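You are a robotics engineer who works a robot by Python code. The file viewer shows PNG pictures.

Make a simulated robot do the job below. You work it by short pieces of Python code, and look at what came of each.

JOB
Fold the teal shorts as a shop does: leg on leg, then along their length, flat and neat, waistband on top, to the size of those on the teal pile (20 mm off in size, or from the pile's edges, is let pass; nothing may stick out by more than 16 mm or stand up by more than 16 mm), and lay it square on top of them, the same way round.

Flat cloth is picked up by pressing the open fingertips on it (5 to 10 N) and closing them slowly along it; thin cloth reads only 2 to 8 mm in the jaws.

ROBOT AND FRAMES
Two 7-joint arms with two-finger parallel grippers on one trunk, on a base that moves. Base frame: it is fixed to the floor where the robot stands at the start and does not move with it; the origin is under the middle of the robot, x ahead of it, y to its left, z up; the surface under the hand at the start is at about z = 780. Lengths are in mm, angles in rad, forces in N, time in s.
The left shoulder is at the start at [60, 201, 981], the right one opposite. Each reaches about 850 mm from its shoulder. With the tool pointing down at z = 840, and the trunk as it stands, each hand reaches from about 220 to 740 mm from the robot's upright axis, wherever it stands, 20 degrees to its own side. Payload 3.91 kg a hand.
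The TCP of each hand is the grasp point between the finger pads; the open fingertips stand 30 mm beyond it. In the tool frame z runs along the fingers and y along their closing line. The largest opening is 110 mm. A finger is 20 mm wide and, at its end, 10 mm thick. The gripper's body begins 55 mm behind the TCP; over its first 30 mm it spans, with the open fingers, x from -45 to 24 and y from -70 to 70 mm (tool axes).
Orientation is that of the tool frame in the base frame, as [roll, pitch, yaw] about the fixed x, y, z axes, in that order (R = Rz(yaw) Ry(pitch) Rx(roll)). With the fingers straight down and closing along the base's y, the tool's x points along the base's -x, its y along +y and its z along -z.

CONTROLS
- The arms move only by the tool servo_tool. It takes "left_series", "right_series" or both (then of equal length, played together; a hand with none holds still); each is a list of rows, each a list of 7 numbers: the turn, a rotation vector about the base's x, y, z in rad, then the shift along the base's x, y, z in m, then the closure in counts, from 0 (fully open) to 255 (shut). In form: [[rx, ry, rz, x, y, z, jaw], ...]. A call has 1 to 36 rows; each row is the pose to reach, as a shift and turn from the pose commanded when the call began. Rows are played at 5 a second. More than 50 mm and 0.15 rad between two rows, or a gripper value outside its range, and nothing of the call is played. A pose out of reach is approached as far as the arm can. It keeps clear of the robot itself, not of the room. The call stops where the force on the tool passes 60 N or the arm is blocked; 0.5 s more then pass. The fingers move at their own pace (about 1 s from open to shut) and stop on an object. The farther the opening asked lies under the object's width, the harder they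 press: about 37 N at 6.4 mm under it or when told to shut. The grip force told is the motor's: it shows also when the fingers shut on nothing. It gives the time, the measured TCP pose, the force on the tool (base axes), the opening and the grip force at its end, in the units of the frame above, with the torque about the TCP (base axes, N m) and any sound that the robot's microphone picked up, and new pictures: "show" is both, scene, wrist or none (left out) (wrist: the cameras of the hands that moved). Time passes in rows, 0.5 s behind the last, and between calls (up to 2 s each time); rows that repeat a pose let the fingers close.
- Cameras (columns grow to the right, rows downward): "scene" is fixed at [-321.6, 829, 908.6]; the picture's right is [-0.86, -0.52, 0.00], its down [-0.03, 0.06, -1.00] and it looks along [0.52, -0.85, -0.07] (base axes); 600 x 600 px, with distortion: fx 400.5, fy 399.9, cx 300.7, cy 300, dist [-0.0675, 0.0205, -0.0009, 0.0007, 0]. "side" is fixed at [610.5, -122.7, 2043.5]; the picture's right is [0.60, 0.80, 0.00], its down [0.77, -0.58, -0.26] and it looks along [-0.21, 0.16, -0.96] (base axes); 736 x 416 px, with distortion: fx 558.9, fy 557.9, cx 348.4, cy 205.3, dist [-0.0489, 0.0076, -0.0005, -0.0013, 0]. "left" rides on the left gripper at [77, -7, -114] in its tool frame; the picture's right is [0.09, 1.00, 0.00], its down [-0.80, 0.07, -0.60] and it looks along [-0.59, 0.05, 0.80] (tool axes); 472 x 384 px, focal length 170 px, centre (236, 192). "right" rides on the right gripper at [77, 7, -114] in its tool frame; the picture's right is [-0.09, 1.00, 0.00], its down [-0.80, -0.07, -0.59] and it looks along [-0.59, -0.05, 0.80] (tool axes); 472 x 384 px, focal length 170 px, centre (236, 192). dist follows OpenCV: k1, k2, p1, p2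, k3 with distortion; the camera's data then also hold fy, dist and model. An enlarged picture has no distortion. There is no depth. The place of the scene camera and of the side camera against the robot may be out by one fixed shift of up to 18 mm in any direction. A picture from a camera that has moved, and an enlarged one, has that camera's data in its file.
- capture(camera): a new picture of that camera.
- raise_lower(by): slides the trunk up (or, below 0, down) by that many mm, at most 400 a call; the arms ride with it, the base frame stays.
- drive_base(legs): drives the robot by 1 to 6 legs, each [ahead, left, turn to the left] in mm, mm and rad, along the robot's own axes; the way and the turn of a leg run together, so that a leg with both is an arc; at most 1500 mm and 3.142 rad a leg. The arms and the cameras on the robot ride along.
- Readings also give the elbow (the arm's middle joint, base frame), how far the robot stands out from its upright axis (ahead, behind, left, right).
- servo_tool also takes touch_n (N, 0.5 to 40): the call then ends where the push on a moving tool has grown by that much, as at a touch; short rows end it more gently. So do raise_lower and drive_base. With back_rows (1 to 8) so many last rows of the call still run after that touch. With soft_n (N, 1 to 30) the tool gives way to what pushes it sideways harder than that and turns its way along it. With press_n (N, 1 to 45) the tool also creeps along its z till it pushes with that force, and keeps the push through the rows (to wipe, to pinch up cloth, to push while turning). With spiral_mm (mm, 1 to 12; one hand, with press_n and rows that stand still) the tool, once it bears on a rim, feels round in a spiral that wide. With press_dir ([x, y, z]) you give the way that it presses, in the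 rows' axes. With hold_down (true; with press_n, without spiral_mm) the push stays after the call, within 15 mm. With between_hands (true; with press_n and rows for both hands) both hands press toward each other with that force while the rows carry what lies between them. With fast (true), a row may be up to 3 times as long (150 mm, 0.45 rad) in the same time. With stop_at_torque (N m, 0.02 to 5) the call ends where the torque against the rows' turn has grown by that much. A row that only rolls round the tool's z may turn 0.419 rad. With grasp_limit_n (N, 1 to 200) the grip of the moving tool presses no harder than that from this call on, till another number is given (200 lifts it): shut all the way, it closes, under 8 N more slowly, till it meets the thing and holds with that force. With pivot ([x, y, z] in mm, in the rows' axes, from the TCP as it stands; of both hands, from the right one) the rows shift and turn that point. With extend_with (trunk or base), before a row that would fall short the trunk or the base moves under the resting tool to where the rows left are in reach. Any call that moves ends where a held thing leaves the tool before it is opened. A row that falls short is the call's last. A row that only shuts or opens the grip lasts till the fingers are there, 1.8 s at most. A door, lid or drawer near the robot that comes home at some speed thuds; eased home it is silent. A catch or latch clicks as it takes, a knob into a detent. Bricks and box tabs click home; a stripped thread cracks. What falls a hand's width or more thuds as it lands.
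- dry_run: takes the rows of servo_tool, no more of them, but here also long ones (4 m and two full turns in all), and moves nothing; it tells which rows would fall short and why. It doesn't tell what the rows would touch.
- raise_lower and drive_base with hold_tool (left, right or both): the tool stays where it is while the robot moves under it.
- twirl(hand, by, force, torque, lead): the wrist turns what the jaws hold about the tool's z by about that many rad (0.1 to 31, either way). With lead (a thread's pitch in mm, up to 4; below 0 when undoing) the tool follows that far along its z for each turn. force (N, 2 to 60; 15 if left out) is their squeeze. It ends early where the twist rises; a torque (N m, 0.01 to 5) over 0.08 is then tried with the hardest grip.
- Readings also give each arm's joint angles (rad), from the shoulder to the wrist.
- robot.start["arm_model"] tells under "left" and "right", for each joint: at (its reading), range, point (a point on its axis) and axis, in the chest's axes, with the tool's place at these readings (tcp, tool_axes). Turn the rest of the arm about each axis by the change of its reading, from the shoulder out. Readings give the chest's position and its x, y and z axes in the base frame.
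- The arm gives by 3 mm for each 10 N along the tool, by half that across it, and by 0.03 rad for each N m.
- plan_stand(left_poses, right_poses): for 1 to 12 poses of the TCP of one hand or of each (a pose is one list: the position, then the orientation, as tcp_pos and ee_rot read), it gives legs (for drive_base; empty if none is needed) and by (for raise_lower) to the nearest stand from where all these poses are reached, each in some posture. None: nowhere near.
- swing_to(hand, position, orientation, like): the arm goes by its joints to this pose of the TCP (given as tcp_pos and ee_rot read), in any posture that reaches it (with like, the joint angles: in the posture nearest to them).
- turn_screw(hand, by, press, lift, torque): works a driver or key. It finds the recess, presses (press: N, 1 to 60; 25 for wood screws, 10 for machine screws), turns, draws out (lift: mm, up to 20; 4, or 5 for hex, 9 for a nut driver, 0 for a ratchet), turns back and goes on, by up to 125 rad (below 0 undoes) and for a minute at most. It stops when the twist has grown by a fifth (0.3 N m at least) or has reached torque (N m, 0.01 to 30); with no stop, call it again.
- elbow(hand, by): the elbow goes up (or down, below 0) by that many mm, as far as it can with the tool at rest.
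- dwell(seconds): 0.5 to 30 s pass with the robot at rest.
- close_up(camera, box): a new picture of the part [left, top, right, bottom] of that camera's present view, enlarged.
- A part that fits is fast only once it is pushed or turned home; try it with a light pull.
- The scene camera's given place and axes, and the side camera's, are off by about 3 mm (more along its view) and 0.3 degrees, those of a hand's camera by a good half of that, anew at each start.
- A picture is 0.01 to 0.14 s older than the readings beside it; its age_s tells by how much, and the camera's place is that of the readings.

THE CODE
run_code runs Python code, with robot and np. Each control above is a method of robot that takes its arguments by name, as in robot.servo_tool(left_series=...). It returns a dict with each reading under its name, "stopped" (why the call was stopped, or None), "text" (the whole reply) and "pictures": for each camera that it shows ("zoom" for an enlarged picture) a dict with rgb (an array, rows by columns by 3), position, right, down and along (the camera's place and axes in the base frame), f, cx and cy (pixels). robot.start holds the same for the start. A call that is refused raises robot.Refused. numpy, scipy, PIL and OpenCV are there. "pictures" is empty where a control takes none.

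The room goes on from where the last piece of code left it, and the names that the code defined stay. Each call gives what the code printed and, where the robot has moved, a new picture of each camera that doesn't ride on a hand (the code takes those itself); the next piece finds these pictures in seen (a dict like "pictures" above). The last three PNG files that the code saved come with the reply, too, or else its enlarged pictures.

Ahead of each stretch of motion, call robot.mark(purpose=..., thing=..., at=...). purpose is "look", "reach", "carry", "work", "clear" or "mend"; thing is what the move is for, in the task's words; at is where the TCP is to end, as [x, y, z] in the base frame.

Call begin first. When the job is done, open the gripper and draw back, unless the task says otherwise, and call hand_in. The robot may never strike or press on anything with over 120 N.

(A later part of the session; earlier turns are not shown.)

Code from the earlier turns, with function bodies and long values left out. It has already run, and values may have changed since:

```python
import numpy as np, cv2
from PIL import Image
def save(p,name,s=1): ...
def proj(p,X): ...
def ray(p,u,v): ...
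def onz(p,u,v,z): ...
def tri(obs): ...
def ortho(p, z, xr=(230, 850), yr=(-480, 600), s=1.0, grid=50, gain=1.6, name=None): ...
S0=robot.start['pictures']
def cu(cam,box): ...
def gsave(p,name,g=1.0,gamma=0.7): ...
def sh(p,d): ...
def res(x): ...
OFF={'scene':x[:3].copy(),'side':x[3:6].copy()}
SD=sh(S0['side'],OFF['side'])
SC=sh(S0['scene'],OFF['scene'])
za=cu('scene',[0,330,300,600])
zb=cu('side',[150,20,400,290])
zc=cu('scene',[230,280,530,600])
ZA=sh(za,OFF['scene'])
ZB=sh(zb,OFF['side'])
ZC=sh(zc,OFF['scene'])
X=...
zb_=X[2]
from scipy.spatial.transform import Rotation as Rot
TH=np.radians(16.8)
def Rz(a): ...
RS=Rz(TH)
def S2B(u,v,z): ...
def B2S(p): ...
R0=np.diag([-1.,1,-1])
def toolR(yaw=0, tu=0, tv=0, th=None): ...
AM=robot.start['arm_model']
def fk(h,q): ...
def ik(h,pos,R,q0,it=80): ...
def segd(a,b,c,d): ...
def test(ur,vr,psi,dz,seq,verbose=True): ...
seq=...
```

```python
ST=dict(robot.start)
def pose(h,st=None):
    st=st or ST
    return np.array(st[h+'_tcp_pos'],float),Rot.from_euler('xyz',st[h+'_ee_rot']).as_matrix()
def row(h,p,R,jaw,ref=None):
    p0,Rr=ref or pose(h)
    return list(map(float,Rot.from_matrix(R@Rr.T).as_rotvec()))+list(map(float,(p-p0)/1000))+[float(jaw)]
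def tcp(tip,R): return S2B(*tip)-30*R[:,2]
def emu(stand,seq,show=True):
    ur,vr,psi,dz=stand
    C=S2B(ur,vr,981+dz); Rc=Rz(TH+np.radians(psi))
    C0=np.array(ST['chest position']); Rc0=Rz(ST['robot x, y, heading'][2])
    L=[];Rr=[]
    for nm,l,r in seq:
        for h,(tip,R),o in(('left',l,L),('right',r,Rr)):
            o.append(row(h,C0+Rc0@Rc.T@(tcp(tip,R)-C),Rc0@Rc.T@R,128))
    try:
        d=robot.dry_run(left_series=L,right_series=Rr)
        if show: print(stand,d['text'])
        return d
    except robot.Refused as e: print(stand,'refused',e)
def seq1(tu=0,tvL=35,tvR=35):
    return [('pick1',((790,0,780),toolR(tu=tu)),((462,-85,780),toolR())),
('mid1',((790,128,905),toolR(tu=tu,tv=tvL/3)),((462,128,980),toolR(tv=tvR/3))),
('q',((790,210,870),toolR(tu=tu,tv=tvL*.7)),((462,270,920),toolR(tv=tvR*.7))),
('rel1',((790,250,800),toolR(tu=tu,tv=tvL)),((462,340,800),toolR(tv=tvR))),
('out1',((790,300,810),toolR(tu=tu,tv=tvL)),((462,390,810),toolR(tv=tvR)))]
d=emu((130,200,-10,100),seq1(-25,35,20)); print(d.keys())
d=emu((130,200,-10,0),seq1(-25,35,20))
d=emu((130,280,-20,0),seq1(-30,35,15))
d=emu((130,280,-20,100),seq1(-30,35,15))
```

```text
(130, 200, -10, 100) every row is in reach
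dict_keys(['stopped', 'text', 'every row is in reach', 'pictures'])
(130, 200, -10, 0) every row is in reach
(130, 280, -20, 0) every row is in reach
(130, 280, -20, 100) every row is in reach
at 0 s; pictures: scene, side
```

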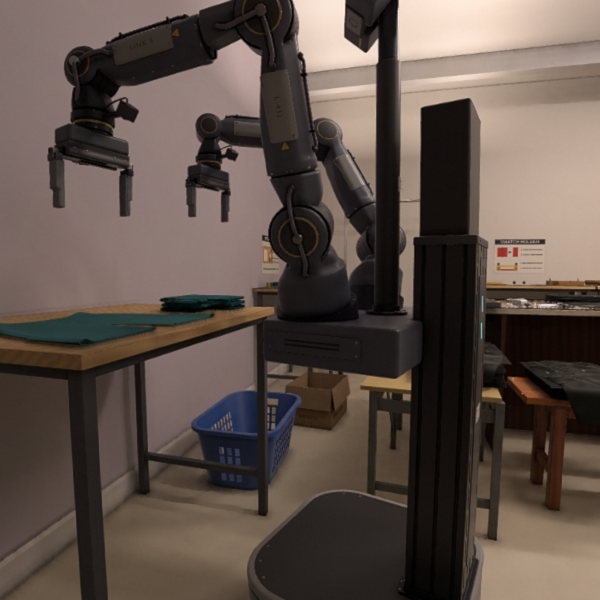

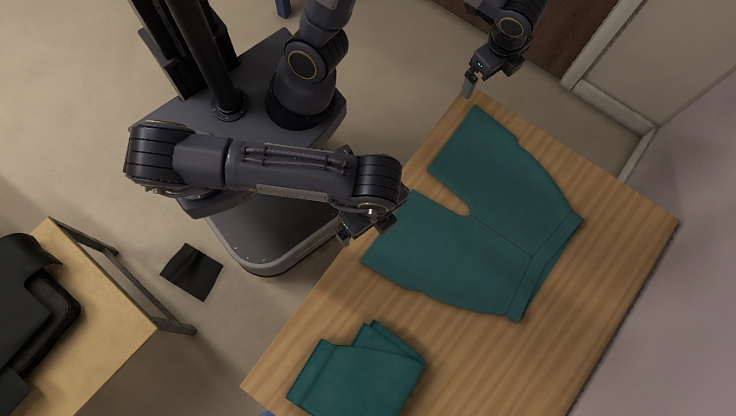

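```python
d=emu((130,200,0,0),[('x',((500,220,780),toolR()),((500,180,780),toolR()))])
d=emu((130,200,0,0),[('x',((500,50,780),toolR()),((500,350,780),toolR()))])
d=emu((130,200,0,0),seq1(0,35,35))
d=emu((130,100,0,0),seq1(-25,35,35))
d=emu((130,200,-10,0),seq1(-25,35,35))
d=emu((130,200,-10,0),seq1(-15,35,35))
d=emu((130,200,0,0),[s for s in seq[4:]])
```

```text
(130, 200, 0, 0) left hand would fall short: row 1 (row 1: the arm would meet the other arm; short by 51.0 mm and 0.0 rad; another posture of the arm reaches the last pose; with extend_with the robot looks for a place from which the rows are in reach)
(130, 200, 0, 0) left hand would fall short: row 1 (row 1: the arm would meet the other arm; short by 326.0 mm and 0.0 rad; another posture of the arm reaches the last pose; with extend_with the robot looks for a place from which the rows are in reach)
right hand would fall short: row 1 (row 1: the arm would meet the other arm; short by 157.0 mm and 0.0 rad; another posture of the arm reaches the last pose; with extend_with the robot looks for a place from which the rows are in reach)
(130, 200, 0, 0) left hand would fall short: row 1, 2 (row 1: joint 4 at its end (1 is at the shoulder); short by 90.0 mm and 0.0 rad; another posture of the arm reaches the last pose; with extend_with the robot looks for a place from which the rows are in reach)
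right hand would fall short: row 2, 3, 4, 5 (row 2: the arm would meet the other arm; short by 16.0 mm and 0.017 rad; another posture of the arm reaches the last pose; with extend_with the robot looks for a place from which the rows are in reach)
(130, 100, 0, 0) right hand would fall short: row 4, 5 (row 4: the arm would meet the other arm; short by 121.0 mm and 0.157 rad; no clear posture reaches the last pose from here; it does with the base 71.0 mm ahead and 71.0 to the left; it does with the tool turned by [0.367, -0.297, 0.209] rad about the base axes; with extend_with the robot looks for a place from which the rows are in reach)
(130, 200, -10, 0) left hand would fall short: row 5 (row 5: the arm would meet the other arm; short by 18.0 mm and 0.0 rad; another posture of the arm reaches the last pose; with extend_with the robot looks for a place from which the rows are in reach)
(130, 200, -10, 0) right hand would fall short: row 4, 5 (row 4: the arm would meet the other arm; short by 55.0 mm and 0.087 rad; another posture of the arm reaches the last pose; with extend_with the robot looks for a place from which the rows are in reach)
(130, 200, 0, 0) left hand would fall short: row 4 (row 4: joint 4 at its end (1 is at the shoulder); short by 39.0 mm and 0.0 rad; the last pose is in reach with the trunk moved by 50.0 mm; with extend_with the robot looks for a place from which the rows are in reach)
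right hand would fall short: row 4 (row 4: the arm would meet the robot's body; short by 37.0 mm and 0.0 rad; another posture of the arm reaches the last pose; with extend_with the robot looks for a place from which the rows are in reach)
at 0 s; pictures: scene, side
```

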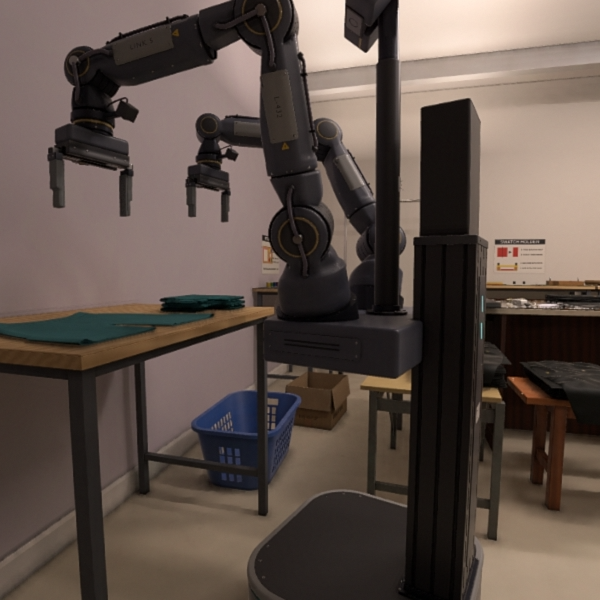

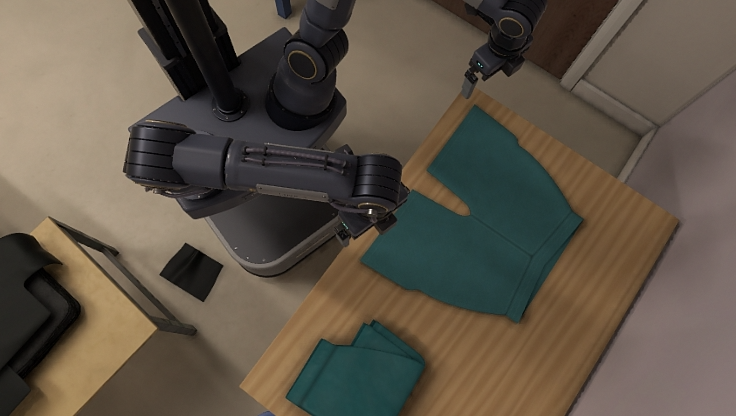

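```python
import re,time
def short(d):
    if d is None: return 'ref'
    t=d['text']
    if 'every row is in reach' in t: return 'OK'
    return ' / '.join(re.sub(r'would fall short: ','',l.split('; another')[0].split('; no clear')[0].split('; the last')[0]).replace(' hand','').replace('(1 is at the shoulder)','') for l in t.split('\n'))
def seq1b(tu0,tu1,tvL,tvR):
    return [('pre',((790,0,860),toolR(tu=tu0)),((462,-85,860),toolR())),
('pick1',((790,0,780),toolR(tu=tu0)),((462,-85,780),toolR())),
('a',((790,45,865),toolR(tu=tu0,tv=tvL*.1)),((462,-10,920),toolR(tv=tvR*.1))),
('mid1',((790,128,905),toolR(tu=(tu0+tu1)/2,tv=tvL/3)),((462,128,980),toolR(tv=tvR/3))),
('q',((790,210,870),toolR(tu=tu1,tv=tvL*.7)),((462,270,920),toolR(tv=tvR*.7))),
('rel1',((790,250,800),toolR(tu=tu1,tv=tvL)),((462,340,800),toolR(tv=tvR))),
('out1',((790,300,810),toolR(tu=tu1,tv=tvL)),((462,390,810),toolR(tv=tvR)))]
t0=time.time()
for stand in [(145,200,-10,0),(145,200,-20,0),(145,250,-10,0),(145,250,-20,0),(145,280,-25,0),(145,200,-10,80),(145,250,-20,80),(145,250,-10,80)]:
    for a_ in [(-15,-15,35,30),(-20,-20,35,30),(-25,-25,35,35)]:
        print(stand,a_,short(emu(stand,seq1b(*a_),False)))
print(time.time()-t0)
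```

```text
(145, 200, -10, 0) (-15, -15, 35, 30) right row 6, 7 (row 6: the arm would meet the other arm; short by 31.0 mm and 0.035 rad
(145, 200, -10, 0) (-20, -20, 35, 30) left row 7 (row 7: the arm would meet the other arm; short by 35.0 mm and 0.0 rad
(145, 200, -10, 0) (-25, -25, 35, 35) left row 7 (row 7: the arm would meet the other arm; short by 35.0 mm and 0.0 rad
(145, 200, -20, 0) (-15, -15, 35, 30) right row 6, 7 (row 6: the arm would meet the other arm; short by 106.0 mm and 0.122 rad
(145, 200, -20, 0) (-20, -20, 35, 30) right row 6, 7 (row 6: the arm would meet the other arm; short by 106.0 mm and 0.122 rad
(145, 200, -20, 0) (-25, -25, 35, 35) right row 6, 7 (row 6: the arm would meet the other arm; short by 130.0 mm and 0.175 rad
(145, 250, -10, 0) (-15, -15, 35, 30) left row 1, 2 (row 1: joint 4 at its end ; short by 19.0 mm and 0.0 rad
(145, 250, -10, 0) (-20, -20, 35, 30) OK
(145, 250, -10, 0) (-25, -25, 35, 35) OK
(145, 250, -20, 0) (-15, -15, 35, 30) right row 6, 7 (row 6: the arm would meet the other arm; short by 7.0 mm and 0.0 rad
(145, 250, -20, 0) (-20, -20, 35, 30) right row 7 (row 7: the arm would meet the other arm; short by 48.0 mm and 0.0 rad
(145, 250, -20, 0) (-25, -25, 35, 35) right row 6, 7 (row 6: the arm would meet the other arm; short by 31.0 mm and 0.035 rad
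(145, 280, -25, 0) (-15, -15, 35, 30) right row 6, 7 (row 6: the arm would meet the other arm; short by 7.0 mm and 0.0 rad
(145, 280, -25, 0) (-20, -20, 35, 30) right row 7 (row 7: the arm would meet the other arm; short by 48.0 mm and 0.0 rad
(145, 280, -25, 0) (-25, -25, 35, 35) right row 6, 7 (row 6: the arm would meet the other arm; short by 33.0 mm and 0.035 rad
(145, 200, -10, 80) (-15, -15, 35, 30) OK
(145, 200, -10, 80) (-20, -20, 35, 30) OK
(145, 200, -10, 80) (-25, -25, 35, 35) OK
(145, 250, -20, 80) (-15, -15, 35, 30) left row 7 (row 7: the arm would meet the other arm; short by 10.0 mm and 0.0 rad
(145, 250, -20, 80) (-20, -20, 35, 30) OK
(145, 250, -20, 80) (-25, -25, 35, 35) left row 7 (row 7: the arm would meet the other arm; short by 18.0 mm and 0.0 rad
(145, 250, -10, 80) (-15, -15, 35, 30) left row 1, 2 (row 1: joint 4 at its end ; short by 8.0 mm and 0.0 rad
(145, 250, -10, 80) (-20, -20, 35, 30) OK
(145, 250, -10, 80) (-25, -25, 35, 35) OK
81.74888396263123
at 0 s; pictures: scene, side
```

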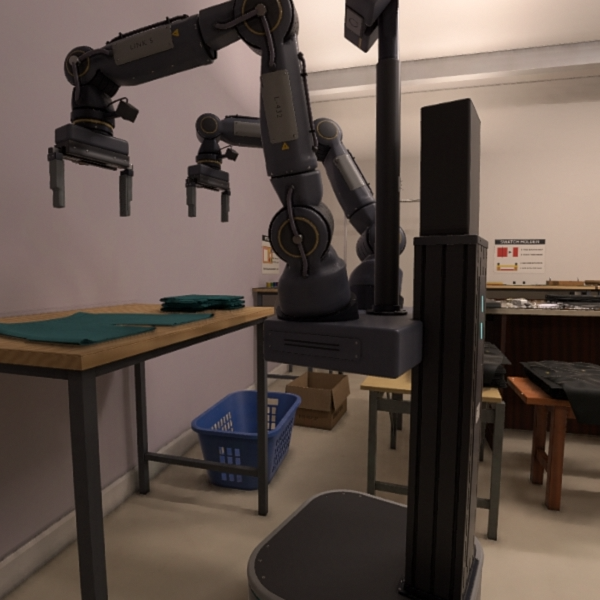

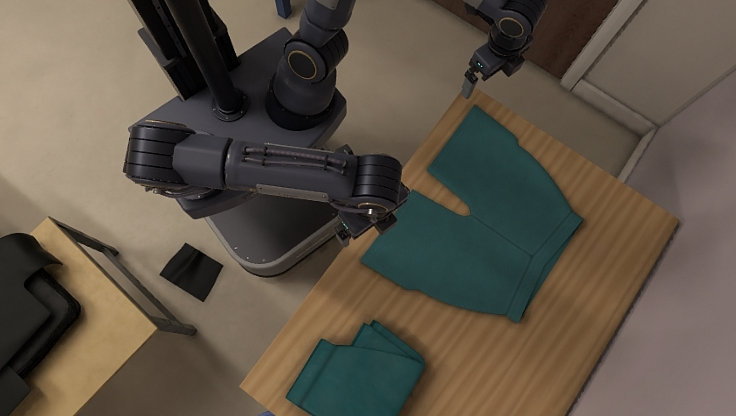

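```python
def seq1c(tu0,tu1,tvL,tvR):
    return [('pre',((790,0,860),toolR(tu=tu0)),((458,-90,860),toolR())),
('pick1',((790,0,778),toolR(tu=tu0)),((458,-90,778),toolR())),
('a',((790,60,850),toolR(tu=tu0,tv=tvL*.1)),((458,0,910),toolR(tv=tvR*.1))),
('mid1',((790,128,880),toolR(tu=(tu0+tu1)/2,tv=tvL/3)),((458,128,965),toolR(tv=tvR/3))),
('q',((790,195,850),toolR(tu=tu1,tv=tvL*.7)),((458,255,910),toolR(tv=tvR*.7))),
('rel1',((790,225,800),toolR(tu=tu1,tv=tvL)),((458,320,800),toolR(tv=tvR))),
('out1',((790,295,810),toolR(tu=tu1,tv=tvL)),((458,390,810),toolR(tv=tvR)))]
def seq2c(t,sp=8):
    return [('pre',((785,255,880),toolR(-90,tv=sp)),((785,150,880),toolR(90,tv=-sp))),
('pick2',((785,255,780),toolR(-90,tv=sp)),((785,150,780),toolR(90,tv=-sp))),
('mid2',((590,255,950),toolR(-90,-t/3,sp)),((590,150,950),toolR(90,-t/3,-sp))),
('rel2',((425,255,800),toolR(-90,-t,sp)),((425,150,800),toolR(90,-t,-sp))),
('out2',((375,255,810),toolR(-90,-t,sp)),((375,150,810),toolR(90,-t,-sp)))]
for stand in [(130,200,-8,90),(130,215,-4,90),(130,200,-8,140)]:
    print(stand,short(emu(stand,seq1c(-18,-18,35,35),False)))
    print(stand,short(emu(stand,seq1c(-12,-18,40,40),False)))
    print(stand,'2:',short(emu(stand,seq2c(20),False)))
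```

```text
(130, 200, -8, 90) OK
(130, 200, -8, 90) left row 2 (row 2: joint 4 at its end ; short by 41.0 mm and 0.0 rad
(130, 200, -8, 90) 2: left row 5 (row 5: the arm would meet the robot's body; short by 51.0 mm and 0.0 rad / right row 5 (row 5: the arm would meet the robot's body; short by 33.0 mm and 0.0 rad
(130, 215, -4, 90) left row 1, 2 (row 1: joint 4 at its end ; short by 9.0 mm and 0.0 rad
(130, 215, -4, 90) left row 1, 2, 3 (row 1: joint 4 at its end ; short by 33.0 mm and 0.0 rad
(130, 215, -4, 90) 2: left row 5 (row 5: the arm would meet the robot's body; short by 42.0 mm and 0.0 rad / right row 5 (row 5: the arm would meet the robot's body; short by 34.0 mm and 0.0 rad
(130, 200, -8, 140) OK
(130, 200, -8, 140) left row 1, 2 (row 1: joint 4 at its end ; short by 4.0 mm and 0.0 rad
(130, 200, -8, 140) 2: left row 5 (row 5: the arm would meet the robot's body; short by 51.0 mm and 0.0 rad / right row 5 (row 5: the arm would meet the robot's body; short by 33.0 mm and 0.0 rad
at 0 s; pictures: scene, side
```

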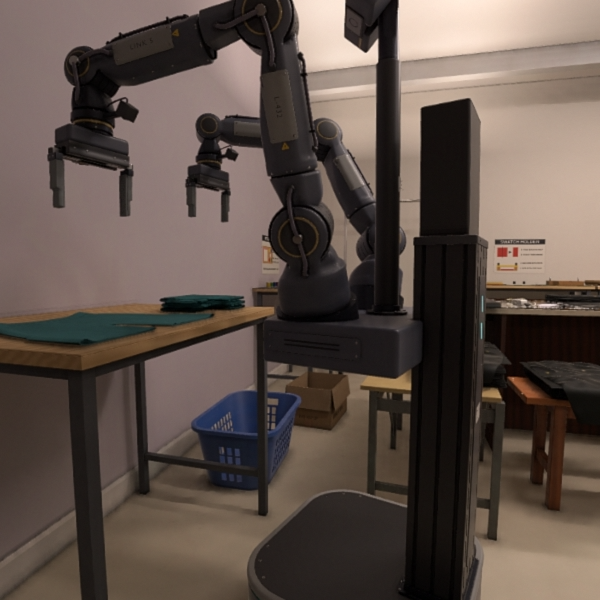

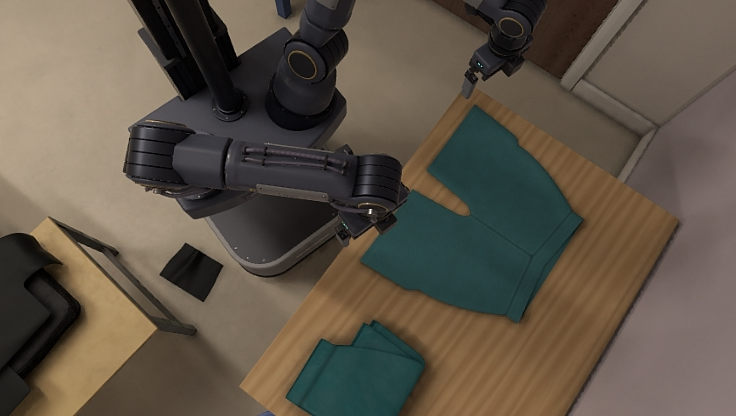

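```python
def upd(r):
    global ST
    for k,v in r.items():
        if k not in('pictures',): ST[k]=v
    return r
def rep(r=None):
    if r is not None and r.get('stopped'): print('STOPPED',r['stopped'])
    for h in('left','right'):
        p,R=pose(h); tip=B2S(p+30*R[:,2])
        print(h,'tip S',tip.round(1),'zS',B2S(R[:,2]).round(2),'F',B2S(ST[h+'_wrist_force']).round(1),'open',ST[h+'_opening'],'gf',ST[h+'_gripper_force'])
def leg_to(ur,vr,psi):
    x,y,a=ST['robot x, y, heading']; T=S2B(ur,vr,0); da=TH+np.radians(psi)-a
    d=Rz(-a-da/2)@(T-[x,y,0])
    if abs(da)>1e-3: d=d*(da/2)/np.sin(da/2)
    return [float(d[0]),float(d[1]),float(da)]
robot.mark(purpose='reach',thing='teal shorts, right leg',at=list(map(float,S2B(458,-90,810))))
lg=leg_to(130,195,-8); print(lg)
r=upd(robot.drive_base(legs=[lg])); print(r['text'])
r=upd(robot.raise_lower(by=90,hold_tool='both')); print(r['text']); rep(r)
print(B2S(ST['robot x, y, heading'][:2]+[0]) if isinstance(ST['robot x, y, heading'],list) else B2S([*ST['robot x, y, heading'][:2],0]))
```

```text
[83.12881718712336, 217.6273297232447, 0.15058897417550102]
t: 2.1
left_tcp_pos: [338.1, 704.5, 1037.5]
left_ee_rot: [-3.141, -0.003, -2.989]
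left_wrist_force: [0.6, 0.4, -0.4]
left_torque: [0.03, 0.0, -0.03]
left_opening: 110.2
left_gripper_force: 0.0
left_joint angles: [0.387, -0.01, -0.042, 1.621, -0.323, 1.391, -0.393]
left_elbow: [73.2, 545.1, 1298.7]
right_tcp_pos: [497.5, 341.8, 1074.1]
right_ee_rot: [-3.14, -0.003, -2.99]
right_wrist_force: [0.0, -0.5, 1.1]
right_torque: [-0.03, -0.02, 0.02]
right_opening: 109.9
right_gripper_force: 0.1
right_joint angles: [-0.682, 0.66, 0.079, 1.148, -0.302, 1.581, 0.785]
right_elbow: [311.2, 87.7, 1276.4]
trunk travel left (down, up): [-425.0, 165.0]
robot x, y, heading: [63.2, 226.0, 0.154]
stands out: [496.0, 287.0, 505.0, 297.0]
chest position: [68.2, 224.5, 981.9]
chest axes: [[0.9883, 0.1525, -0.0016], [-0.1525, 0.9883, -0.0013], [0.0014, 0.0016, 1.0]]
t: 4.2
left_tcp_pos: [336.7, 704.6, 1036.0]
left_ee_rot: [-3.141, -0.003, -2.989]
left_wrist_force: [1.7, -0.7, 0.6]
left_torque: [-0.01, 0.01, 0.02]
left_opening: 110.2
left_gripper_force: 0.1
left_joint angles: [0.422, 0.072, -0.096, 1.806, -0.332, 1.108, -0.393]
left_elbow: [95.6, 555.9, 1379.6]
right_tcp_pos: [498.0, 341.2, 1073.0]
right_ee_rot: [-3.14, -0.003, -2.99]
right_wrist_force: [0.6, 0.5, -0.6]
right_torque: [0.01, 0.02, 0.01]
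right_opening: 109.9
right_gripper_force: 0.0
right_joint angles: [-0.641, 0.695, 0.061, 1.372, -0.318, 1.319, 0.81]
right_elbow: [321.6, 90.2, 1356.7]
trunk travel left (down, up): [-515.0, 75.0]
robot x, y, heading: [63.2, 225.9, 0.154]
stands out: [496.0, 287.0, 504.0, 297.0]
chest position: [68.4, 224.9, 1067.3]
chest axes: [[0.9883, 0.1523, -0.0015], [-0.1523, 0.9883, -0.0011], [0.0013, 0.0013, 1.0]]
left tip S [ 525.9  577.2 1006. ] zS [-0. -0. -1.] F [ 1.4 -1.2  0.6] open 110.2 gf 0.1
right tip S [ 575.3  182.7 1043. ] zS [-0. -0. -1.] F [ 0.7  0.3 -0.6] open 109.9 gf 0.0
[125.79487517 197.99166493   0.        ]
at 4 s; pictures: scene, side
```

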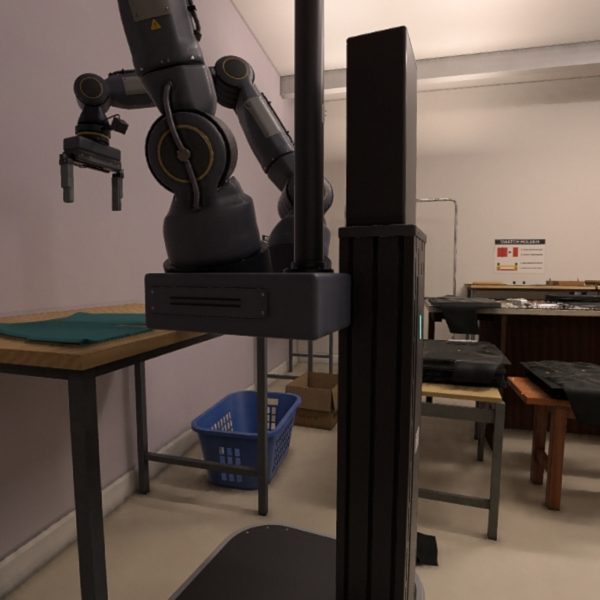

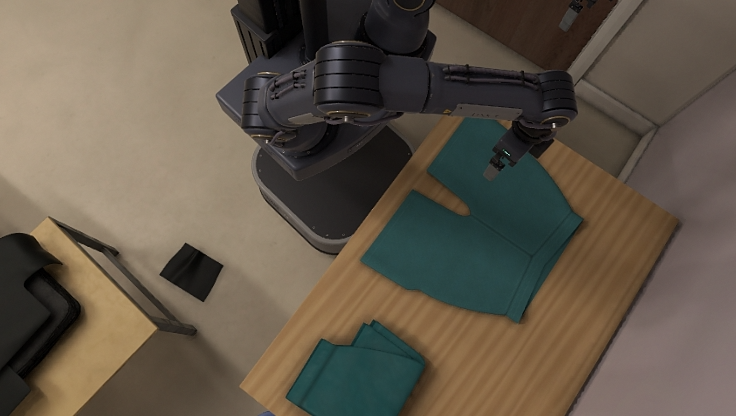

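```python
from scipy.interpolate import PchipInterpolator
def orthoS(p,z,ur=(360,850),vr=(-170,430),s=1.6,grid=50,gain=1.3,gamma=0.8,name=None,th=None,marks=()):
    F=RS if th is None else Rz(th)
    us=np.arange(ur[1],ur[0],-1/s); vs=np.arange(vr[1],vr[0],-1/s)
    V,U=np.meshgrid(vs,us); Pn=np.stack([U,V,np.full_like(U,z)],-1)@F.T
    uv=proj(p,Pn).astype(np.float32)
    im=cv2.remap(np.asarray(p['rgb']).astype(np.uint8),uv[...,0],uv[...,1],cv2.INTER_CUBIC)
    im=(np.clip(im/255.*gain,0,1)**gamma*255).astype(np.uint8)
    if grid:
        ov=im.copy()
        gu=range(int(np.ceil(ur[0]/grid)*grid),int(ur[1]),grid); gv=range(int(np.ceil(vr[0]/grid)*grid),int(vr[1]),grid)
        for x in gu: r=int(round((ur[1]-x)*s)); cv2.line(ov,(0,r),(im.shape[1],r),(255,255,255),1)
        for y in gv: c=int(round((vr[1]-y)*s)); cv2.line(ov,(c,0),(c,im.shape[0]),(255,255,255),1)
        im=cv2.addWeighted(ov,0.2,im,0.8,0)
        for x in gu: cv2.putText(im,str(x),(2,int((ur[1]-x)*s)-2),0,0.4,(255,255,0),1)
        for y in gv: cv2.putText(im,str(y),(int((vr[1]-y)*s)+2,12),0,0.4,(255,255,0),1)
    for m in marks:
        m=np.atleast_2d(np.array(m,float)); pts=np.stack([(vr[1]-m[:,1])*s,(ur[1]-m[:,0])*s],1).round().astype(np.int32)
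        if len(pts)==1: cv2.drawMarker(im,tuple(map(int,pts[0])),(255,0,0),cv2.MARKER_CROSS,9)
        else: cv2.polylines(im,[pts],True,(255,0,0),1)
    if name: Image.fromarray(im).save(name)
    return im
def side_zoom(box): return sh(cu('side',box),OFF['side'])
def jaw(o): return float(np.clip(255*(1-o/110.),0,255))
JAW={'left':110.,'right':110.}
def cur(h):
    p,R=pose(h); return (B2S(p+30*R[:,2]),R,JAW[h])
def path(h,wps,ts,n,ease=True):
    """wps: list of (tipS,R,opening) after the present pose; ts: their times in (0,1]"""
    W=[cur(h)]+list(wps); T=np.array([0]+list(ts),float); Ra=W[0][1]
    Y=np.array([list(w[0])+list(Rot.from_matrix(w[1]@Ra.T).as_rotvec())+[w[2]] for w in W])
    f=PchipInterpolator(T,Y) if len(W)>2 else (lambda t:Y[0]+(Y[1]-Y[0])*t)
    rows=[]
    for k in range(1,n+1):
        t=k/n
        if ease: t=0.45*t+0.55*(3*t*t-2*t**3)
        y=f(t); R=Rot.from_rotvec(y[3:6]).as_matrix()@Ra
        rows.append(row(h,tcp(y[:3],R),R,jaw(y[6])))
    return rows
def steps(rows):
    a=np.array([[0]*7]+rows); 
    dr=[np.linalg.norm((Rot.from_rotvec(a[i+1,:3])*Rot.from_rotvec(a[i,:3]).inv()).as_rotvec()) for i in range(len(rows))]
    return round(np.linalg.norm(np.diff(a[:,3:6],axis=0),axis=1).max()*1000,1),round(max(dr),3)
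def go(L=None,R=None,dry=False,**kw):
    a={}
    if L: a['left_series']=L
    if R: a['right_series']=R
    if dry:
        print([steps(x) for x in a.values()],short(robot.dry_run(**a))); return
    r=upd(robot.servo_tool(**a,**kw))
    for h,x in(('left',L),('right',R)):
        if x: JAW[h]=110*(1-x[-1][6]/255)
    rep(r); return r
zz=side_zoom([350,170,610,335])
orthoS(zz,785,vr=(-150,300),ur=(400,850),s=2,name='a.png')
L=path('left',[((700,280,950),toolR(-4,tu=-10),75),((790,3,825),toolR(tu=-18),52)],[.55,1],22)
R=path('right',[((480,-50,915),toolR(),65),((458,-91,825),toolR(),52)],[.6,1],22)
go(L,R,dry=True)
```

```text
[(np.float64(37.5), np.float64(0.02)), (np.float64(26.6), np.float64(0.015))] OK
at 4 s; pictures: scene, side, a.png
```

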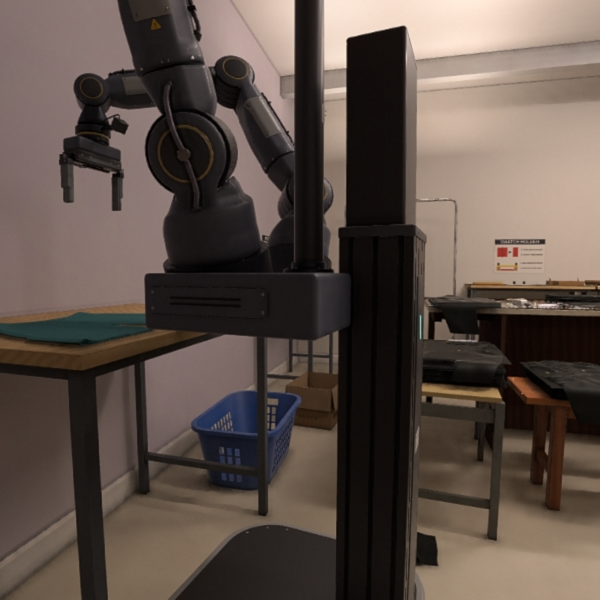

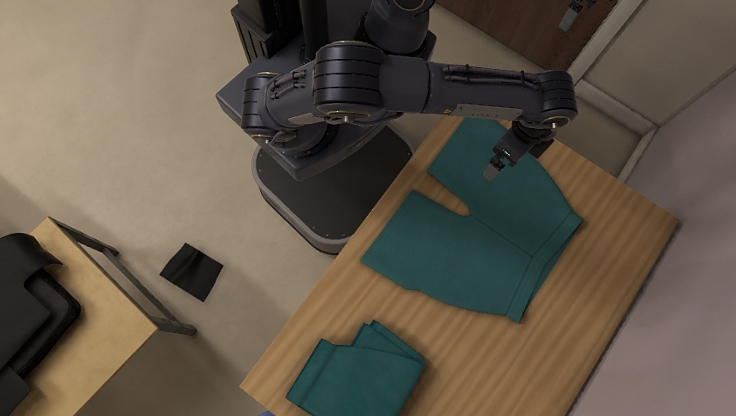

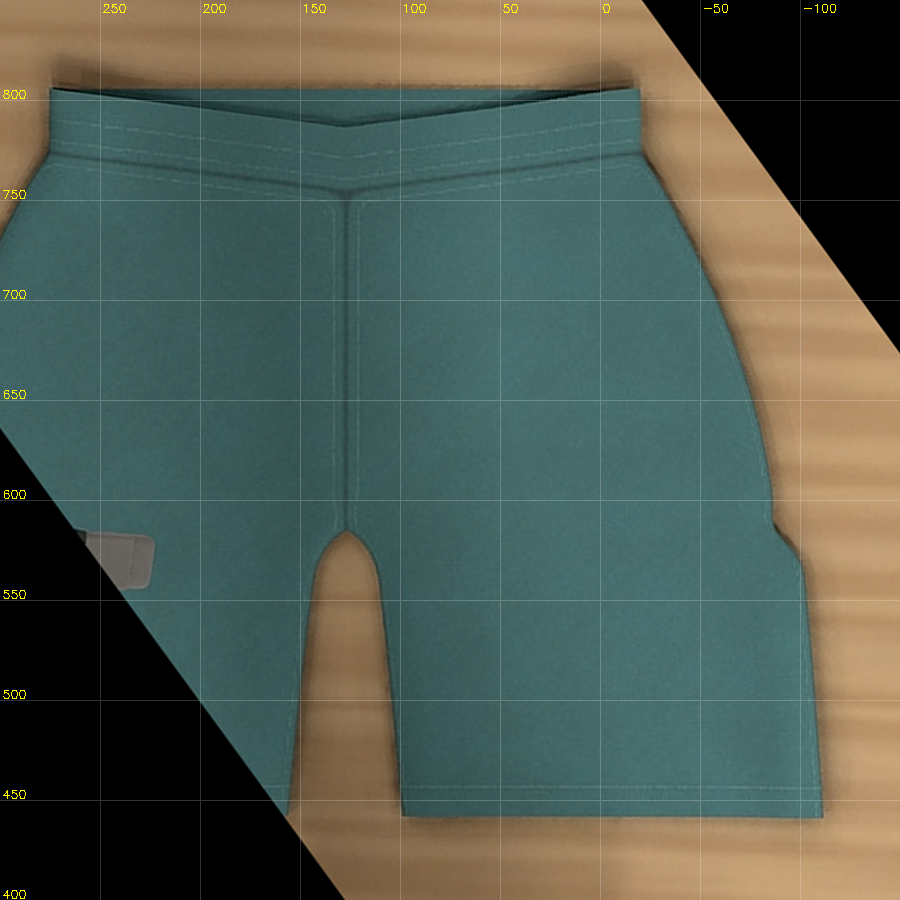

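```python
L=path('left',[((700,280,950),toolR(-4,tu=-10),75),((789,-3,820),toolR(tu=-18),52)],[.55,1],20)
R=path('right',[((480,-50,915),toolR(),65),((460,-93,820),toolR(),52)],[.6,1],20)
print(steps(L),steps(R))
r=go(L,R,show='wrist')
print(r['text'])
for h in('left','right'): 
    z=cu(h,[136,90,336,250]); gsave(z,h+'.png',1.2,.8); globals()['w_'+h]=z
a=orthoS(w_left,785,ur=(720,850),vr=(-70,70),s=3.5,grid=20); b=orthoS(w_right,785,ur=(390,520),vr=(-160,-20),s=3.5,grid=20)
Image.fromarray(np.hstack([a,b])).save('a.png')
```

```text
(np.float64(41.9), np.float64(0.022)) (np.float64(29.2), np.float64(0.017))
left tip S [790.   -2.5 821.3] zS [ 0.31  0.   -0.95] F [0.1 0.6 0.4] open 51.7 gf 0.0
right tip S [458.3 -93.2 822.1] zS [ 0.  0. -1.] F [ 0.1 -0.  -0.2] open 51.7 gf 0.1
t: 9.8
left_tcp_pos: [748.0, 223.1, 849.8]
left_ee_rot: [3.139, 0.319, -2.849]
left_wrist_force: [-0.1, 0.6, 0.4]
left_torque: [0.03, -0.02, -0.04]
left_opening: 51.7
left_gripper_force: 0.0
left_joint angles: [-0.478, 1.553, 0.016, 0.475, -0.581, 1.072, 0.836]
left_elbow: [414.6, 330.4, 1128.5]
right_tcp_pos: [465.7, 43.1, 852.1]
right_ee_rot: [3.138, 0.001, -2.851]
right_wrist_force: [0.1, 0.0, -0.2]
right_torque: [0.04, 0.04, 0.01]
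right_opening: 51.7
right_gripper_force: 0.1
right_joint angles: [-0.047, 0.572, -0.209, 2.162, -0.579, 0.431, 0.265]
right_elbow: [350.9, -27.3, 1339.9]
left joints allow a turn about the tool's z of: [3.84, -2.269]
right joints allow a turn about the tool's z of: [4.363, -3.84]
trunk travel left (down, up): [-515.0, 75.0]
robot x, y, heading: [63.2, 225.9, 0.154]
stands out: [700.0, 287.0, 294.0, 354.0]
chest position: [69.3, 221.7, 1070.6]
chest axes: [[0.9883, 0.1523, -0.0024], [-0.1523, 0.9883, 0.001], [0.0026, -0.0006, 1.0]]
at 10 s; pictures: scene, side, left.png, right.png, a.png
```

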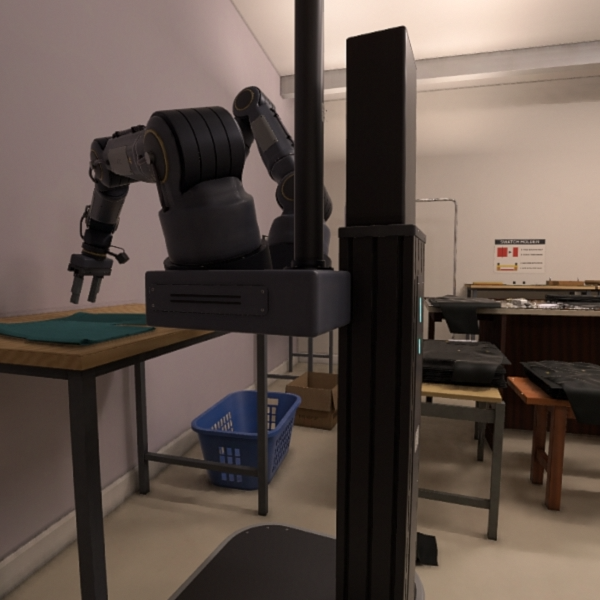

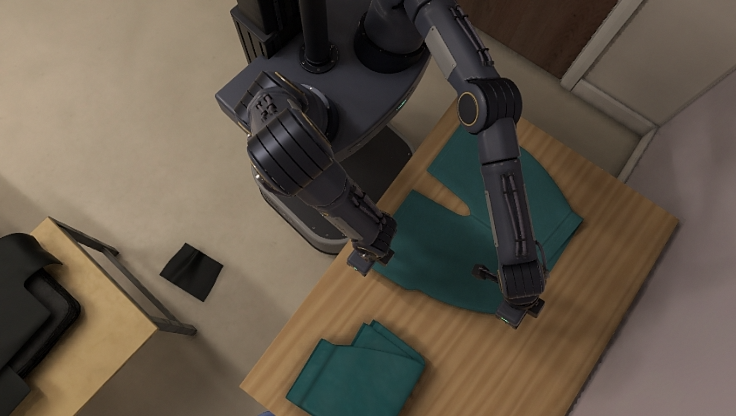

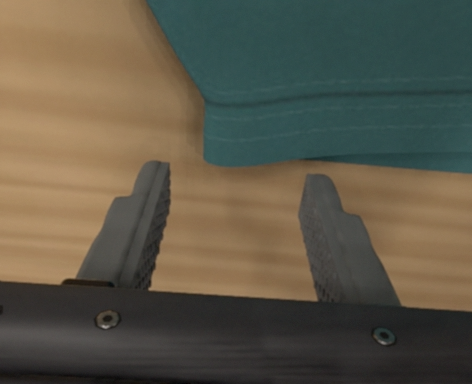

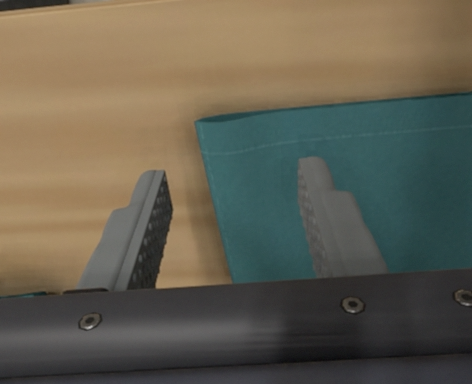

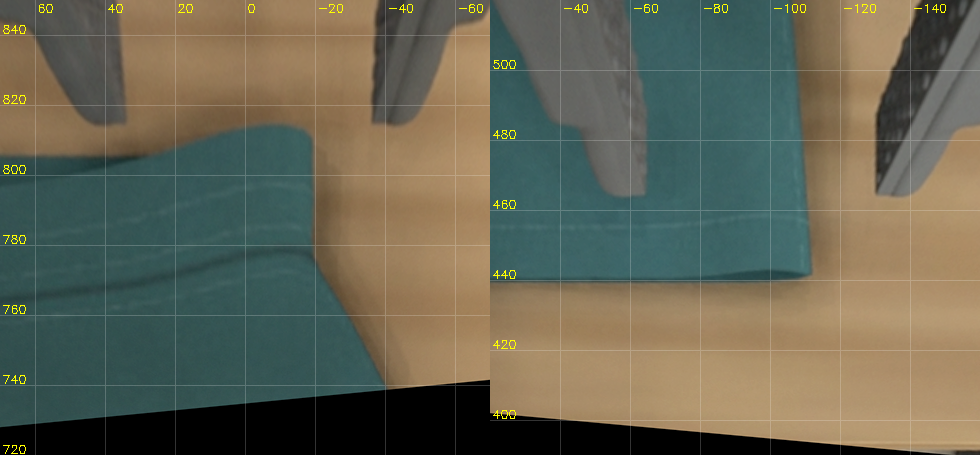

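```python
L=path('left',[((789,-3,786),toolR(tu=-18),52)],[1],4)
R=path('right',[((459,-93,784),toolR(),52)],[1],4)
r=go(L,R)
hold=lambda h,n:[[0,0,0,0,0,0,jaw(JAW[h])]]*n
r=go(hold('left',5),hold('right',5),press_n=7,press_dir=[0,0,-1])
print(r['text'])
def wz(box=[156,110,316,240],name='a.png',hs=('left','right')):
    ims=[]
    for h in hs:
        z=cu(h,box); globals()['w_'+h]=z
        ims.append((np.clip(np.asarray(z['rgb'])/255.*1.3,0,1)**.75*255).astype(np.uint8))
    im=Image.fromarray(np.hstack(ims)); im=im.resize((int(im.width*1.3),int(im.height*1.3)),Image.LANCZOS); im.save(name)
wz()
```

```text
left tip S [788.5  -2.6 787.3] zS [ 0.3   0.   -0.95] F [0.2 0.  1. ] open 51.7 gf 0.0
right tip S [458.6 -93.2 784.2] zS [ 0. -0. -1.] F [-0.   0.6  0.6] open 51.7 gf 0.2
left tip S [789.   -3.7 785.2] zS [ 0.31  0.   -0.95] F [0.1 0.9 7.9] open 52.3 gf 0.2
right tip S [458.  -92.3 782.4] zS [ 0.  0. -1.] F [-0.2 -0.   7.3] open 51.9 gf 0.1
t: 12.2
left_tcp_pos: [747.5, 221.8, 813.7]
left_ee_rot: [3.141, 0.315, -2.846]
left_wrist_force: [-0.2, 0.9, 7.9]
left_mean force: [-0.28, 0.54, 5.58]
left_torque: [0.25, 0.11, 0.04]
left_opening: 52.3
left_gripper_force: 0.2
left_joint angles: [-0.464, 1.63, 0.009, 0.424, -0.581, 1.042, 0.836]
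left_elbow: [416.8, 331.5, 1104.2]
right_tcp_pos: [465.0, 43.9, 812.4]
right_ee_rot: [3.14, 0.004, -2.842]
right_wrist_force: [-0.2, -0.1, 7.3]
right_mean force: [0.28, -0.6, 5.31]
right_torque: [0.2, 0.08, 0.01]
right_opening: 51.9
right_gripper_force: 0.1
right_joint angles: [-0.052, 0.71, -0.264, 2.145, -0.621, 0.302, 0.302]
right_elbow: [386.8, -7.7, 1317.4]
left joints allow a turn about the tool's z of: [3.84, -2.269]
right joints allow a turn about the tool's z of: [4.363, -3.84]
trunk travel left (down, up): [-515.0, 75.0]
robot x, y, heading: [63.2, 225.8, 0.154]
stands out: [699.0, 287.0, 294.0, 339.0]
chest position: [68.5, 222.4, 1071.0]
chest axes: [[0.9883, 0.1523, -0.0016], [-0.1523, 0.9883, 0.0008], [0.0017, -0.0005, 1.0]]
at 12 s; pictures: scene, side, a.png
```

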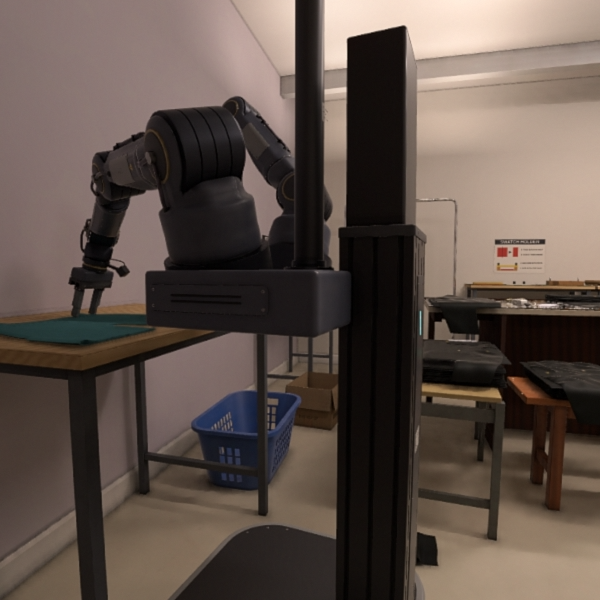

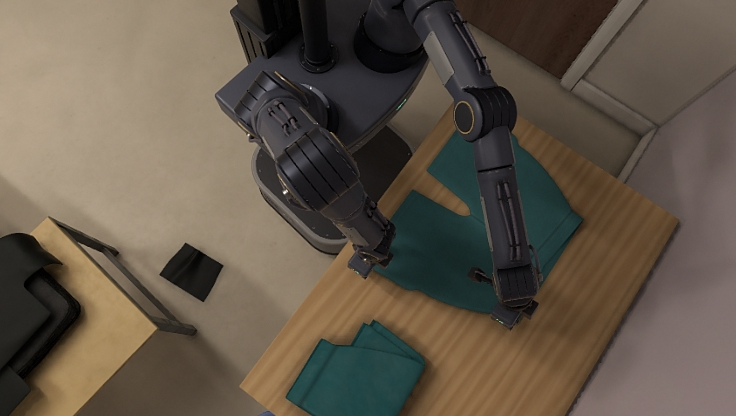

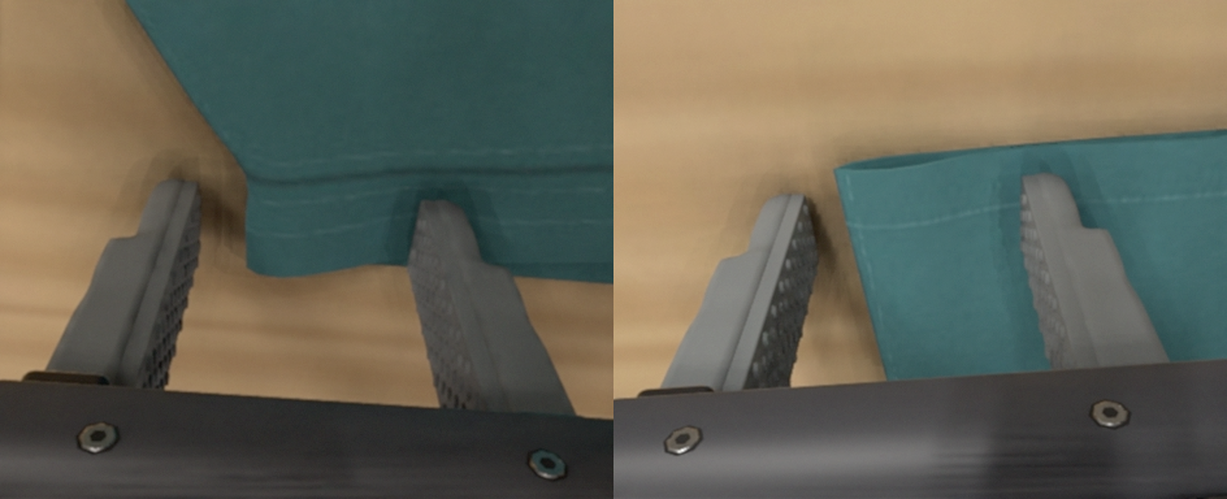

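```python
def pinch_rows(o0,dS,n=10,extra=4):
    d=RS@np.array(dS,float)/1000
    rows=[[0,0,0,*map(float,d*k/n),jaw(o0*(1-k/n))] for k in range(1,n+1)]
    return rows+[rows[-1]]*extra
r=go(pinch_rows(52,[0,19,0]),pinch_rows(52,[0,19,0]),press_n=7,press_dir=[0,0,-1])
wz()
zz=sh(cu('scene',[30,260,150,360]),OFF['scene']); gsave(zz,'b.png',1.6)
```

```text
left tip S [787.5  12.3 785.1] zS [ 0.31 -0.01 -0.95] F [-1.5 -2.8  5.8] open 6.5 gf 11.5
right tip S [458.8 -73.9 782.8] zS [ 0. -0. -1.] F [ 0.6 -0.6  5.6] open 3.5 gf 37.2
at 16 s; pictures: scene, side, a.png, b.png
```

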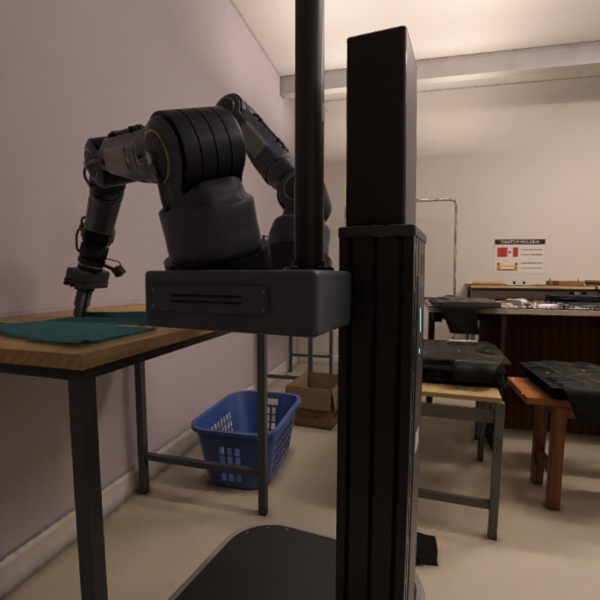

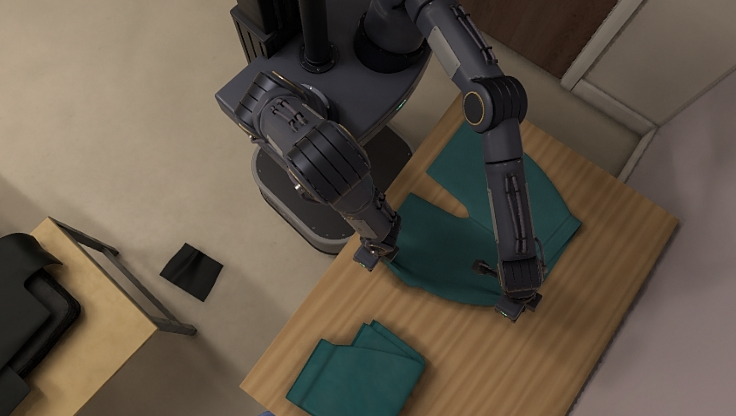

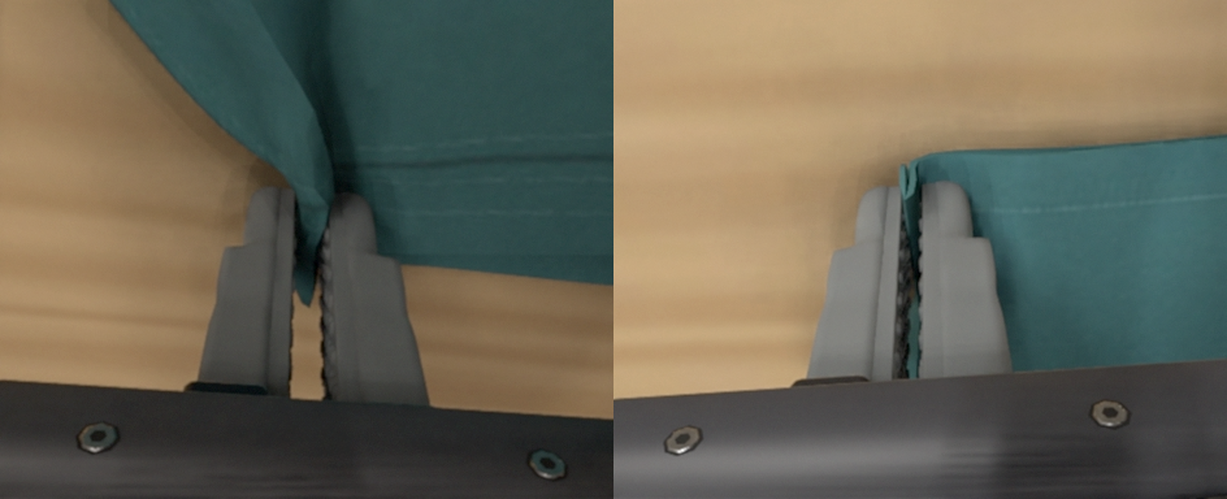

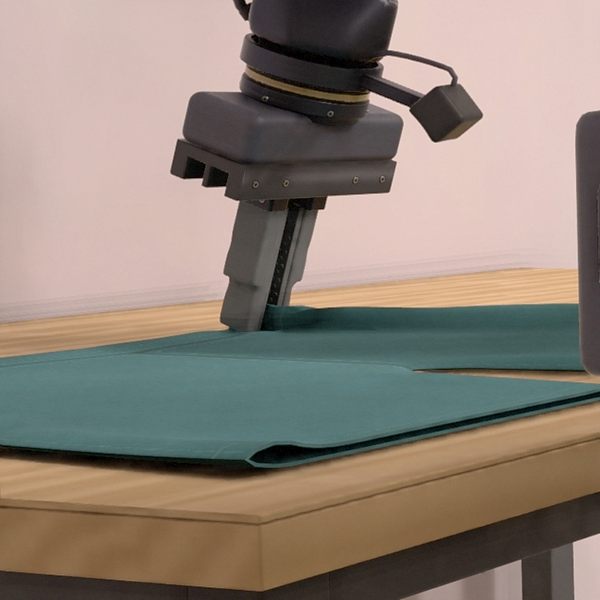

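```python
def top(name='a.png',z=785,box=[345,105,610,335],**kw):
    global zz
    zz=side_zoom(box); return orthoS(zz,z,name=name,**kw)
top()
for h in('left','right'):
    p=robot.capture(camera=h)['pictures'][h]; orthoS(p,784,name=h+'.png')
```

```text
at 16 s; pictures: a.png, left.png, right.png
```

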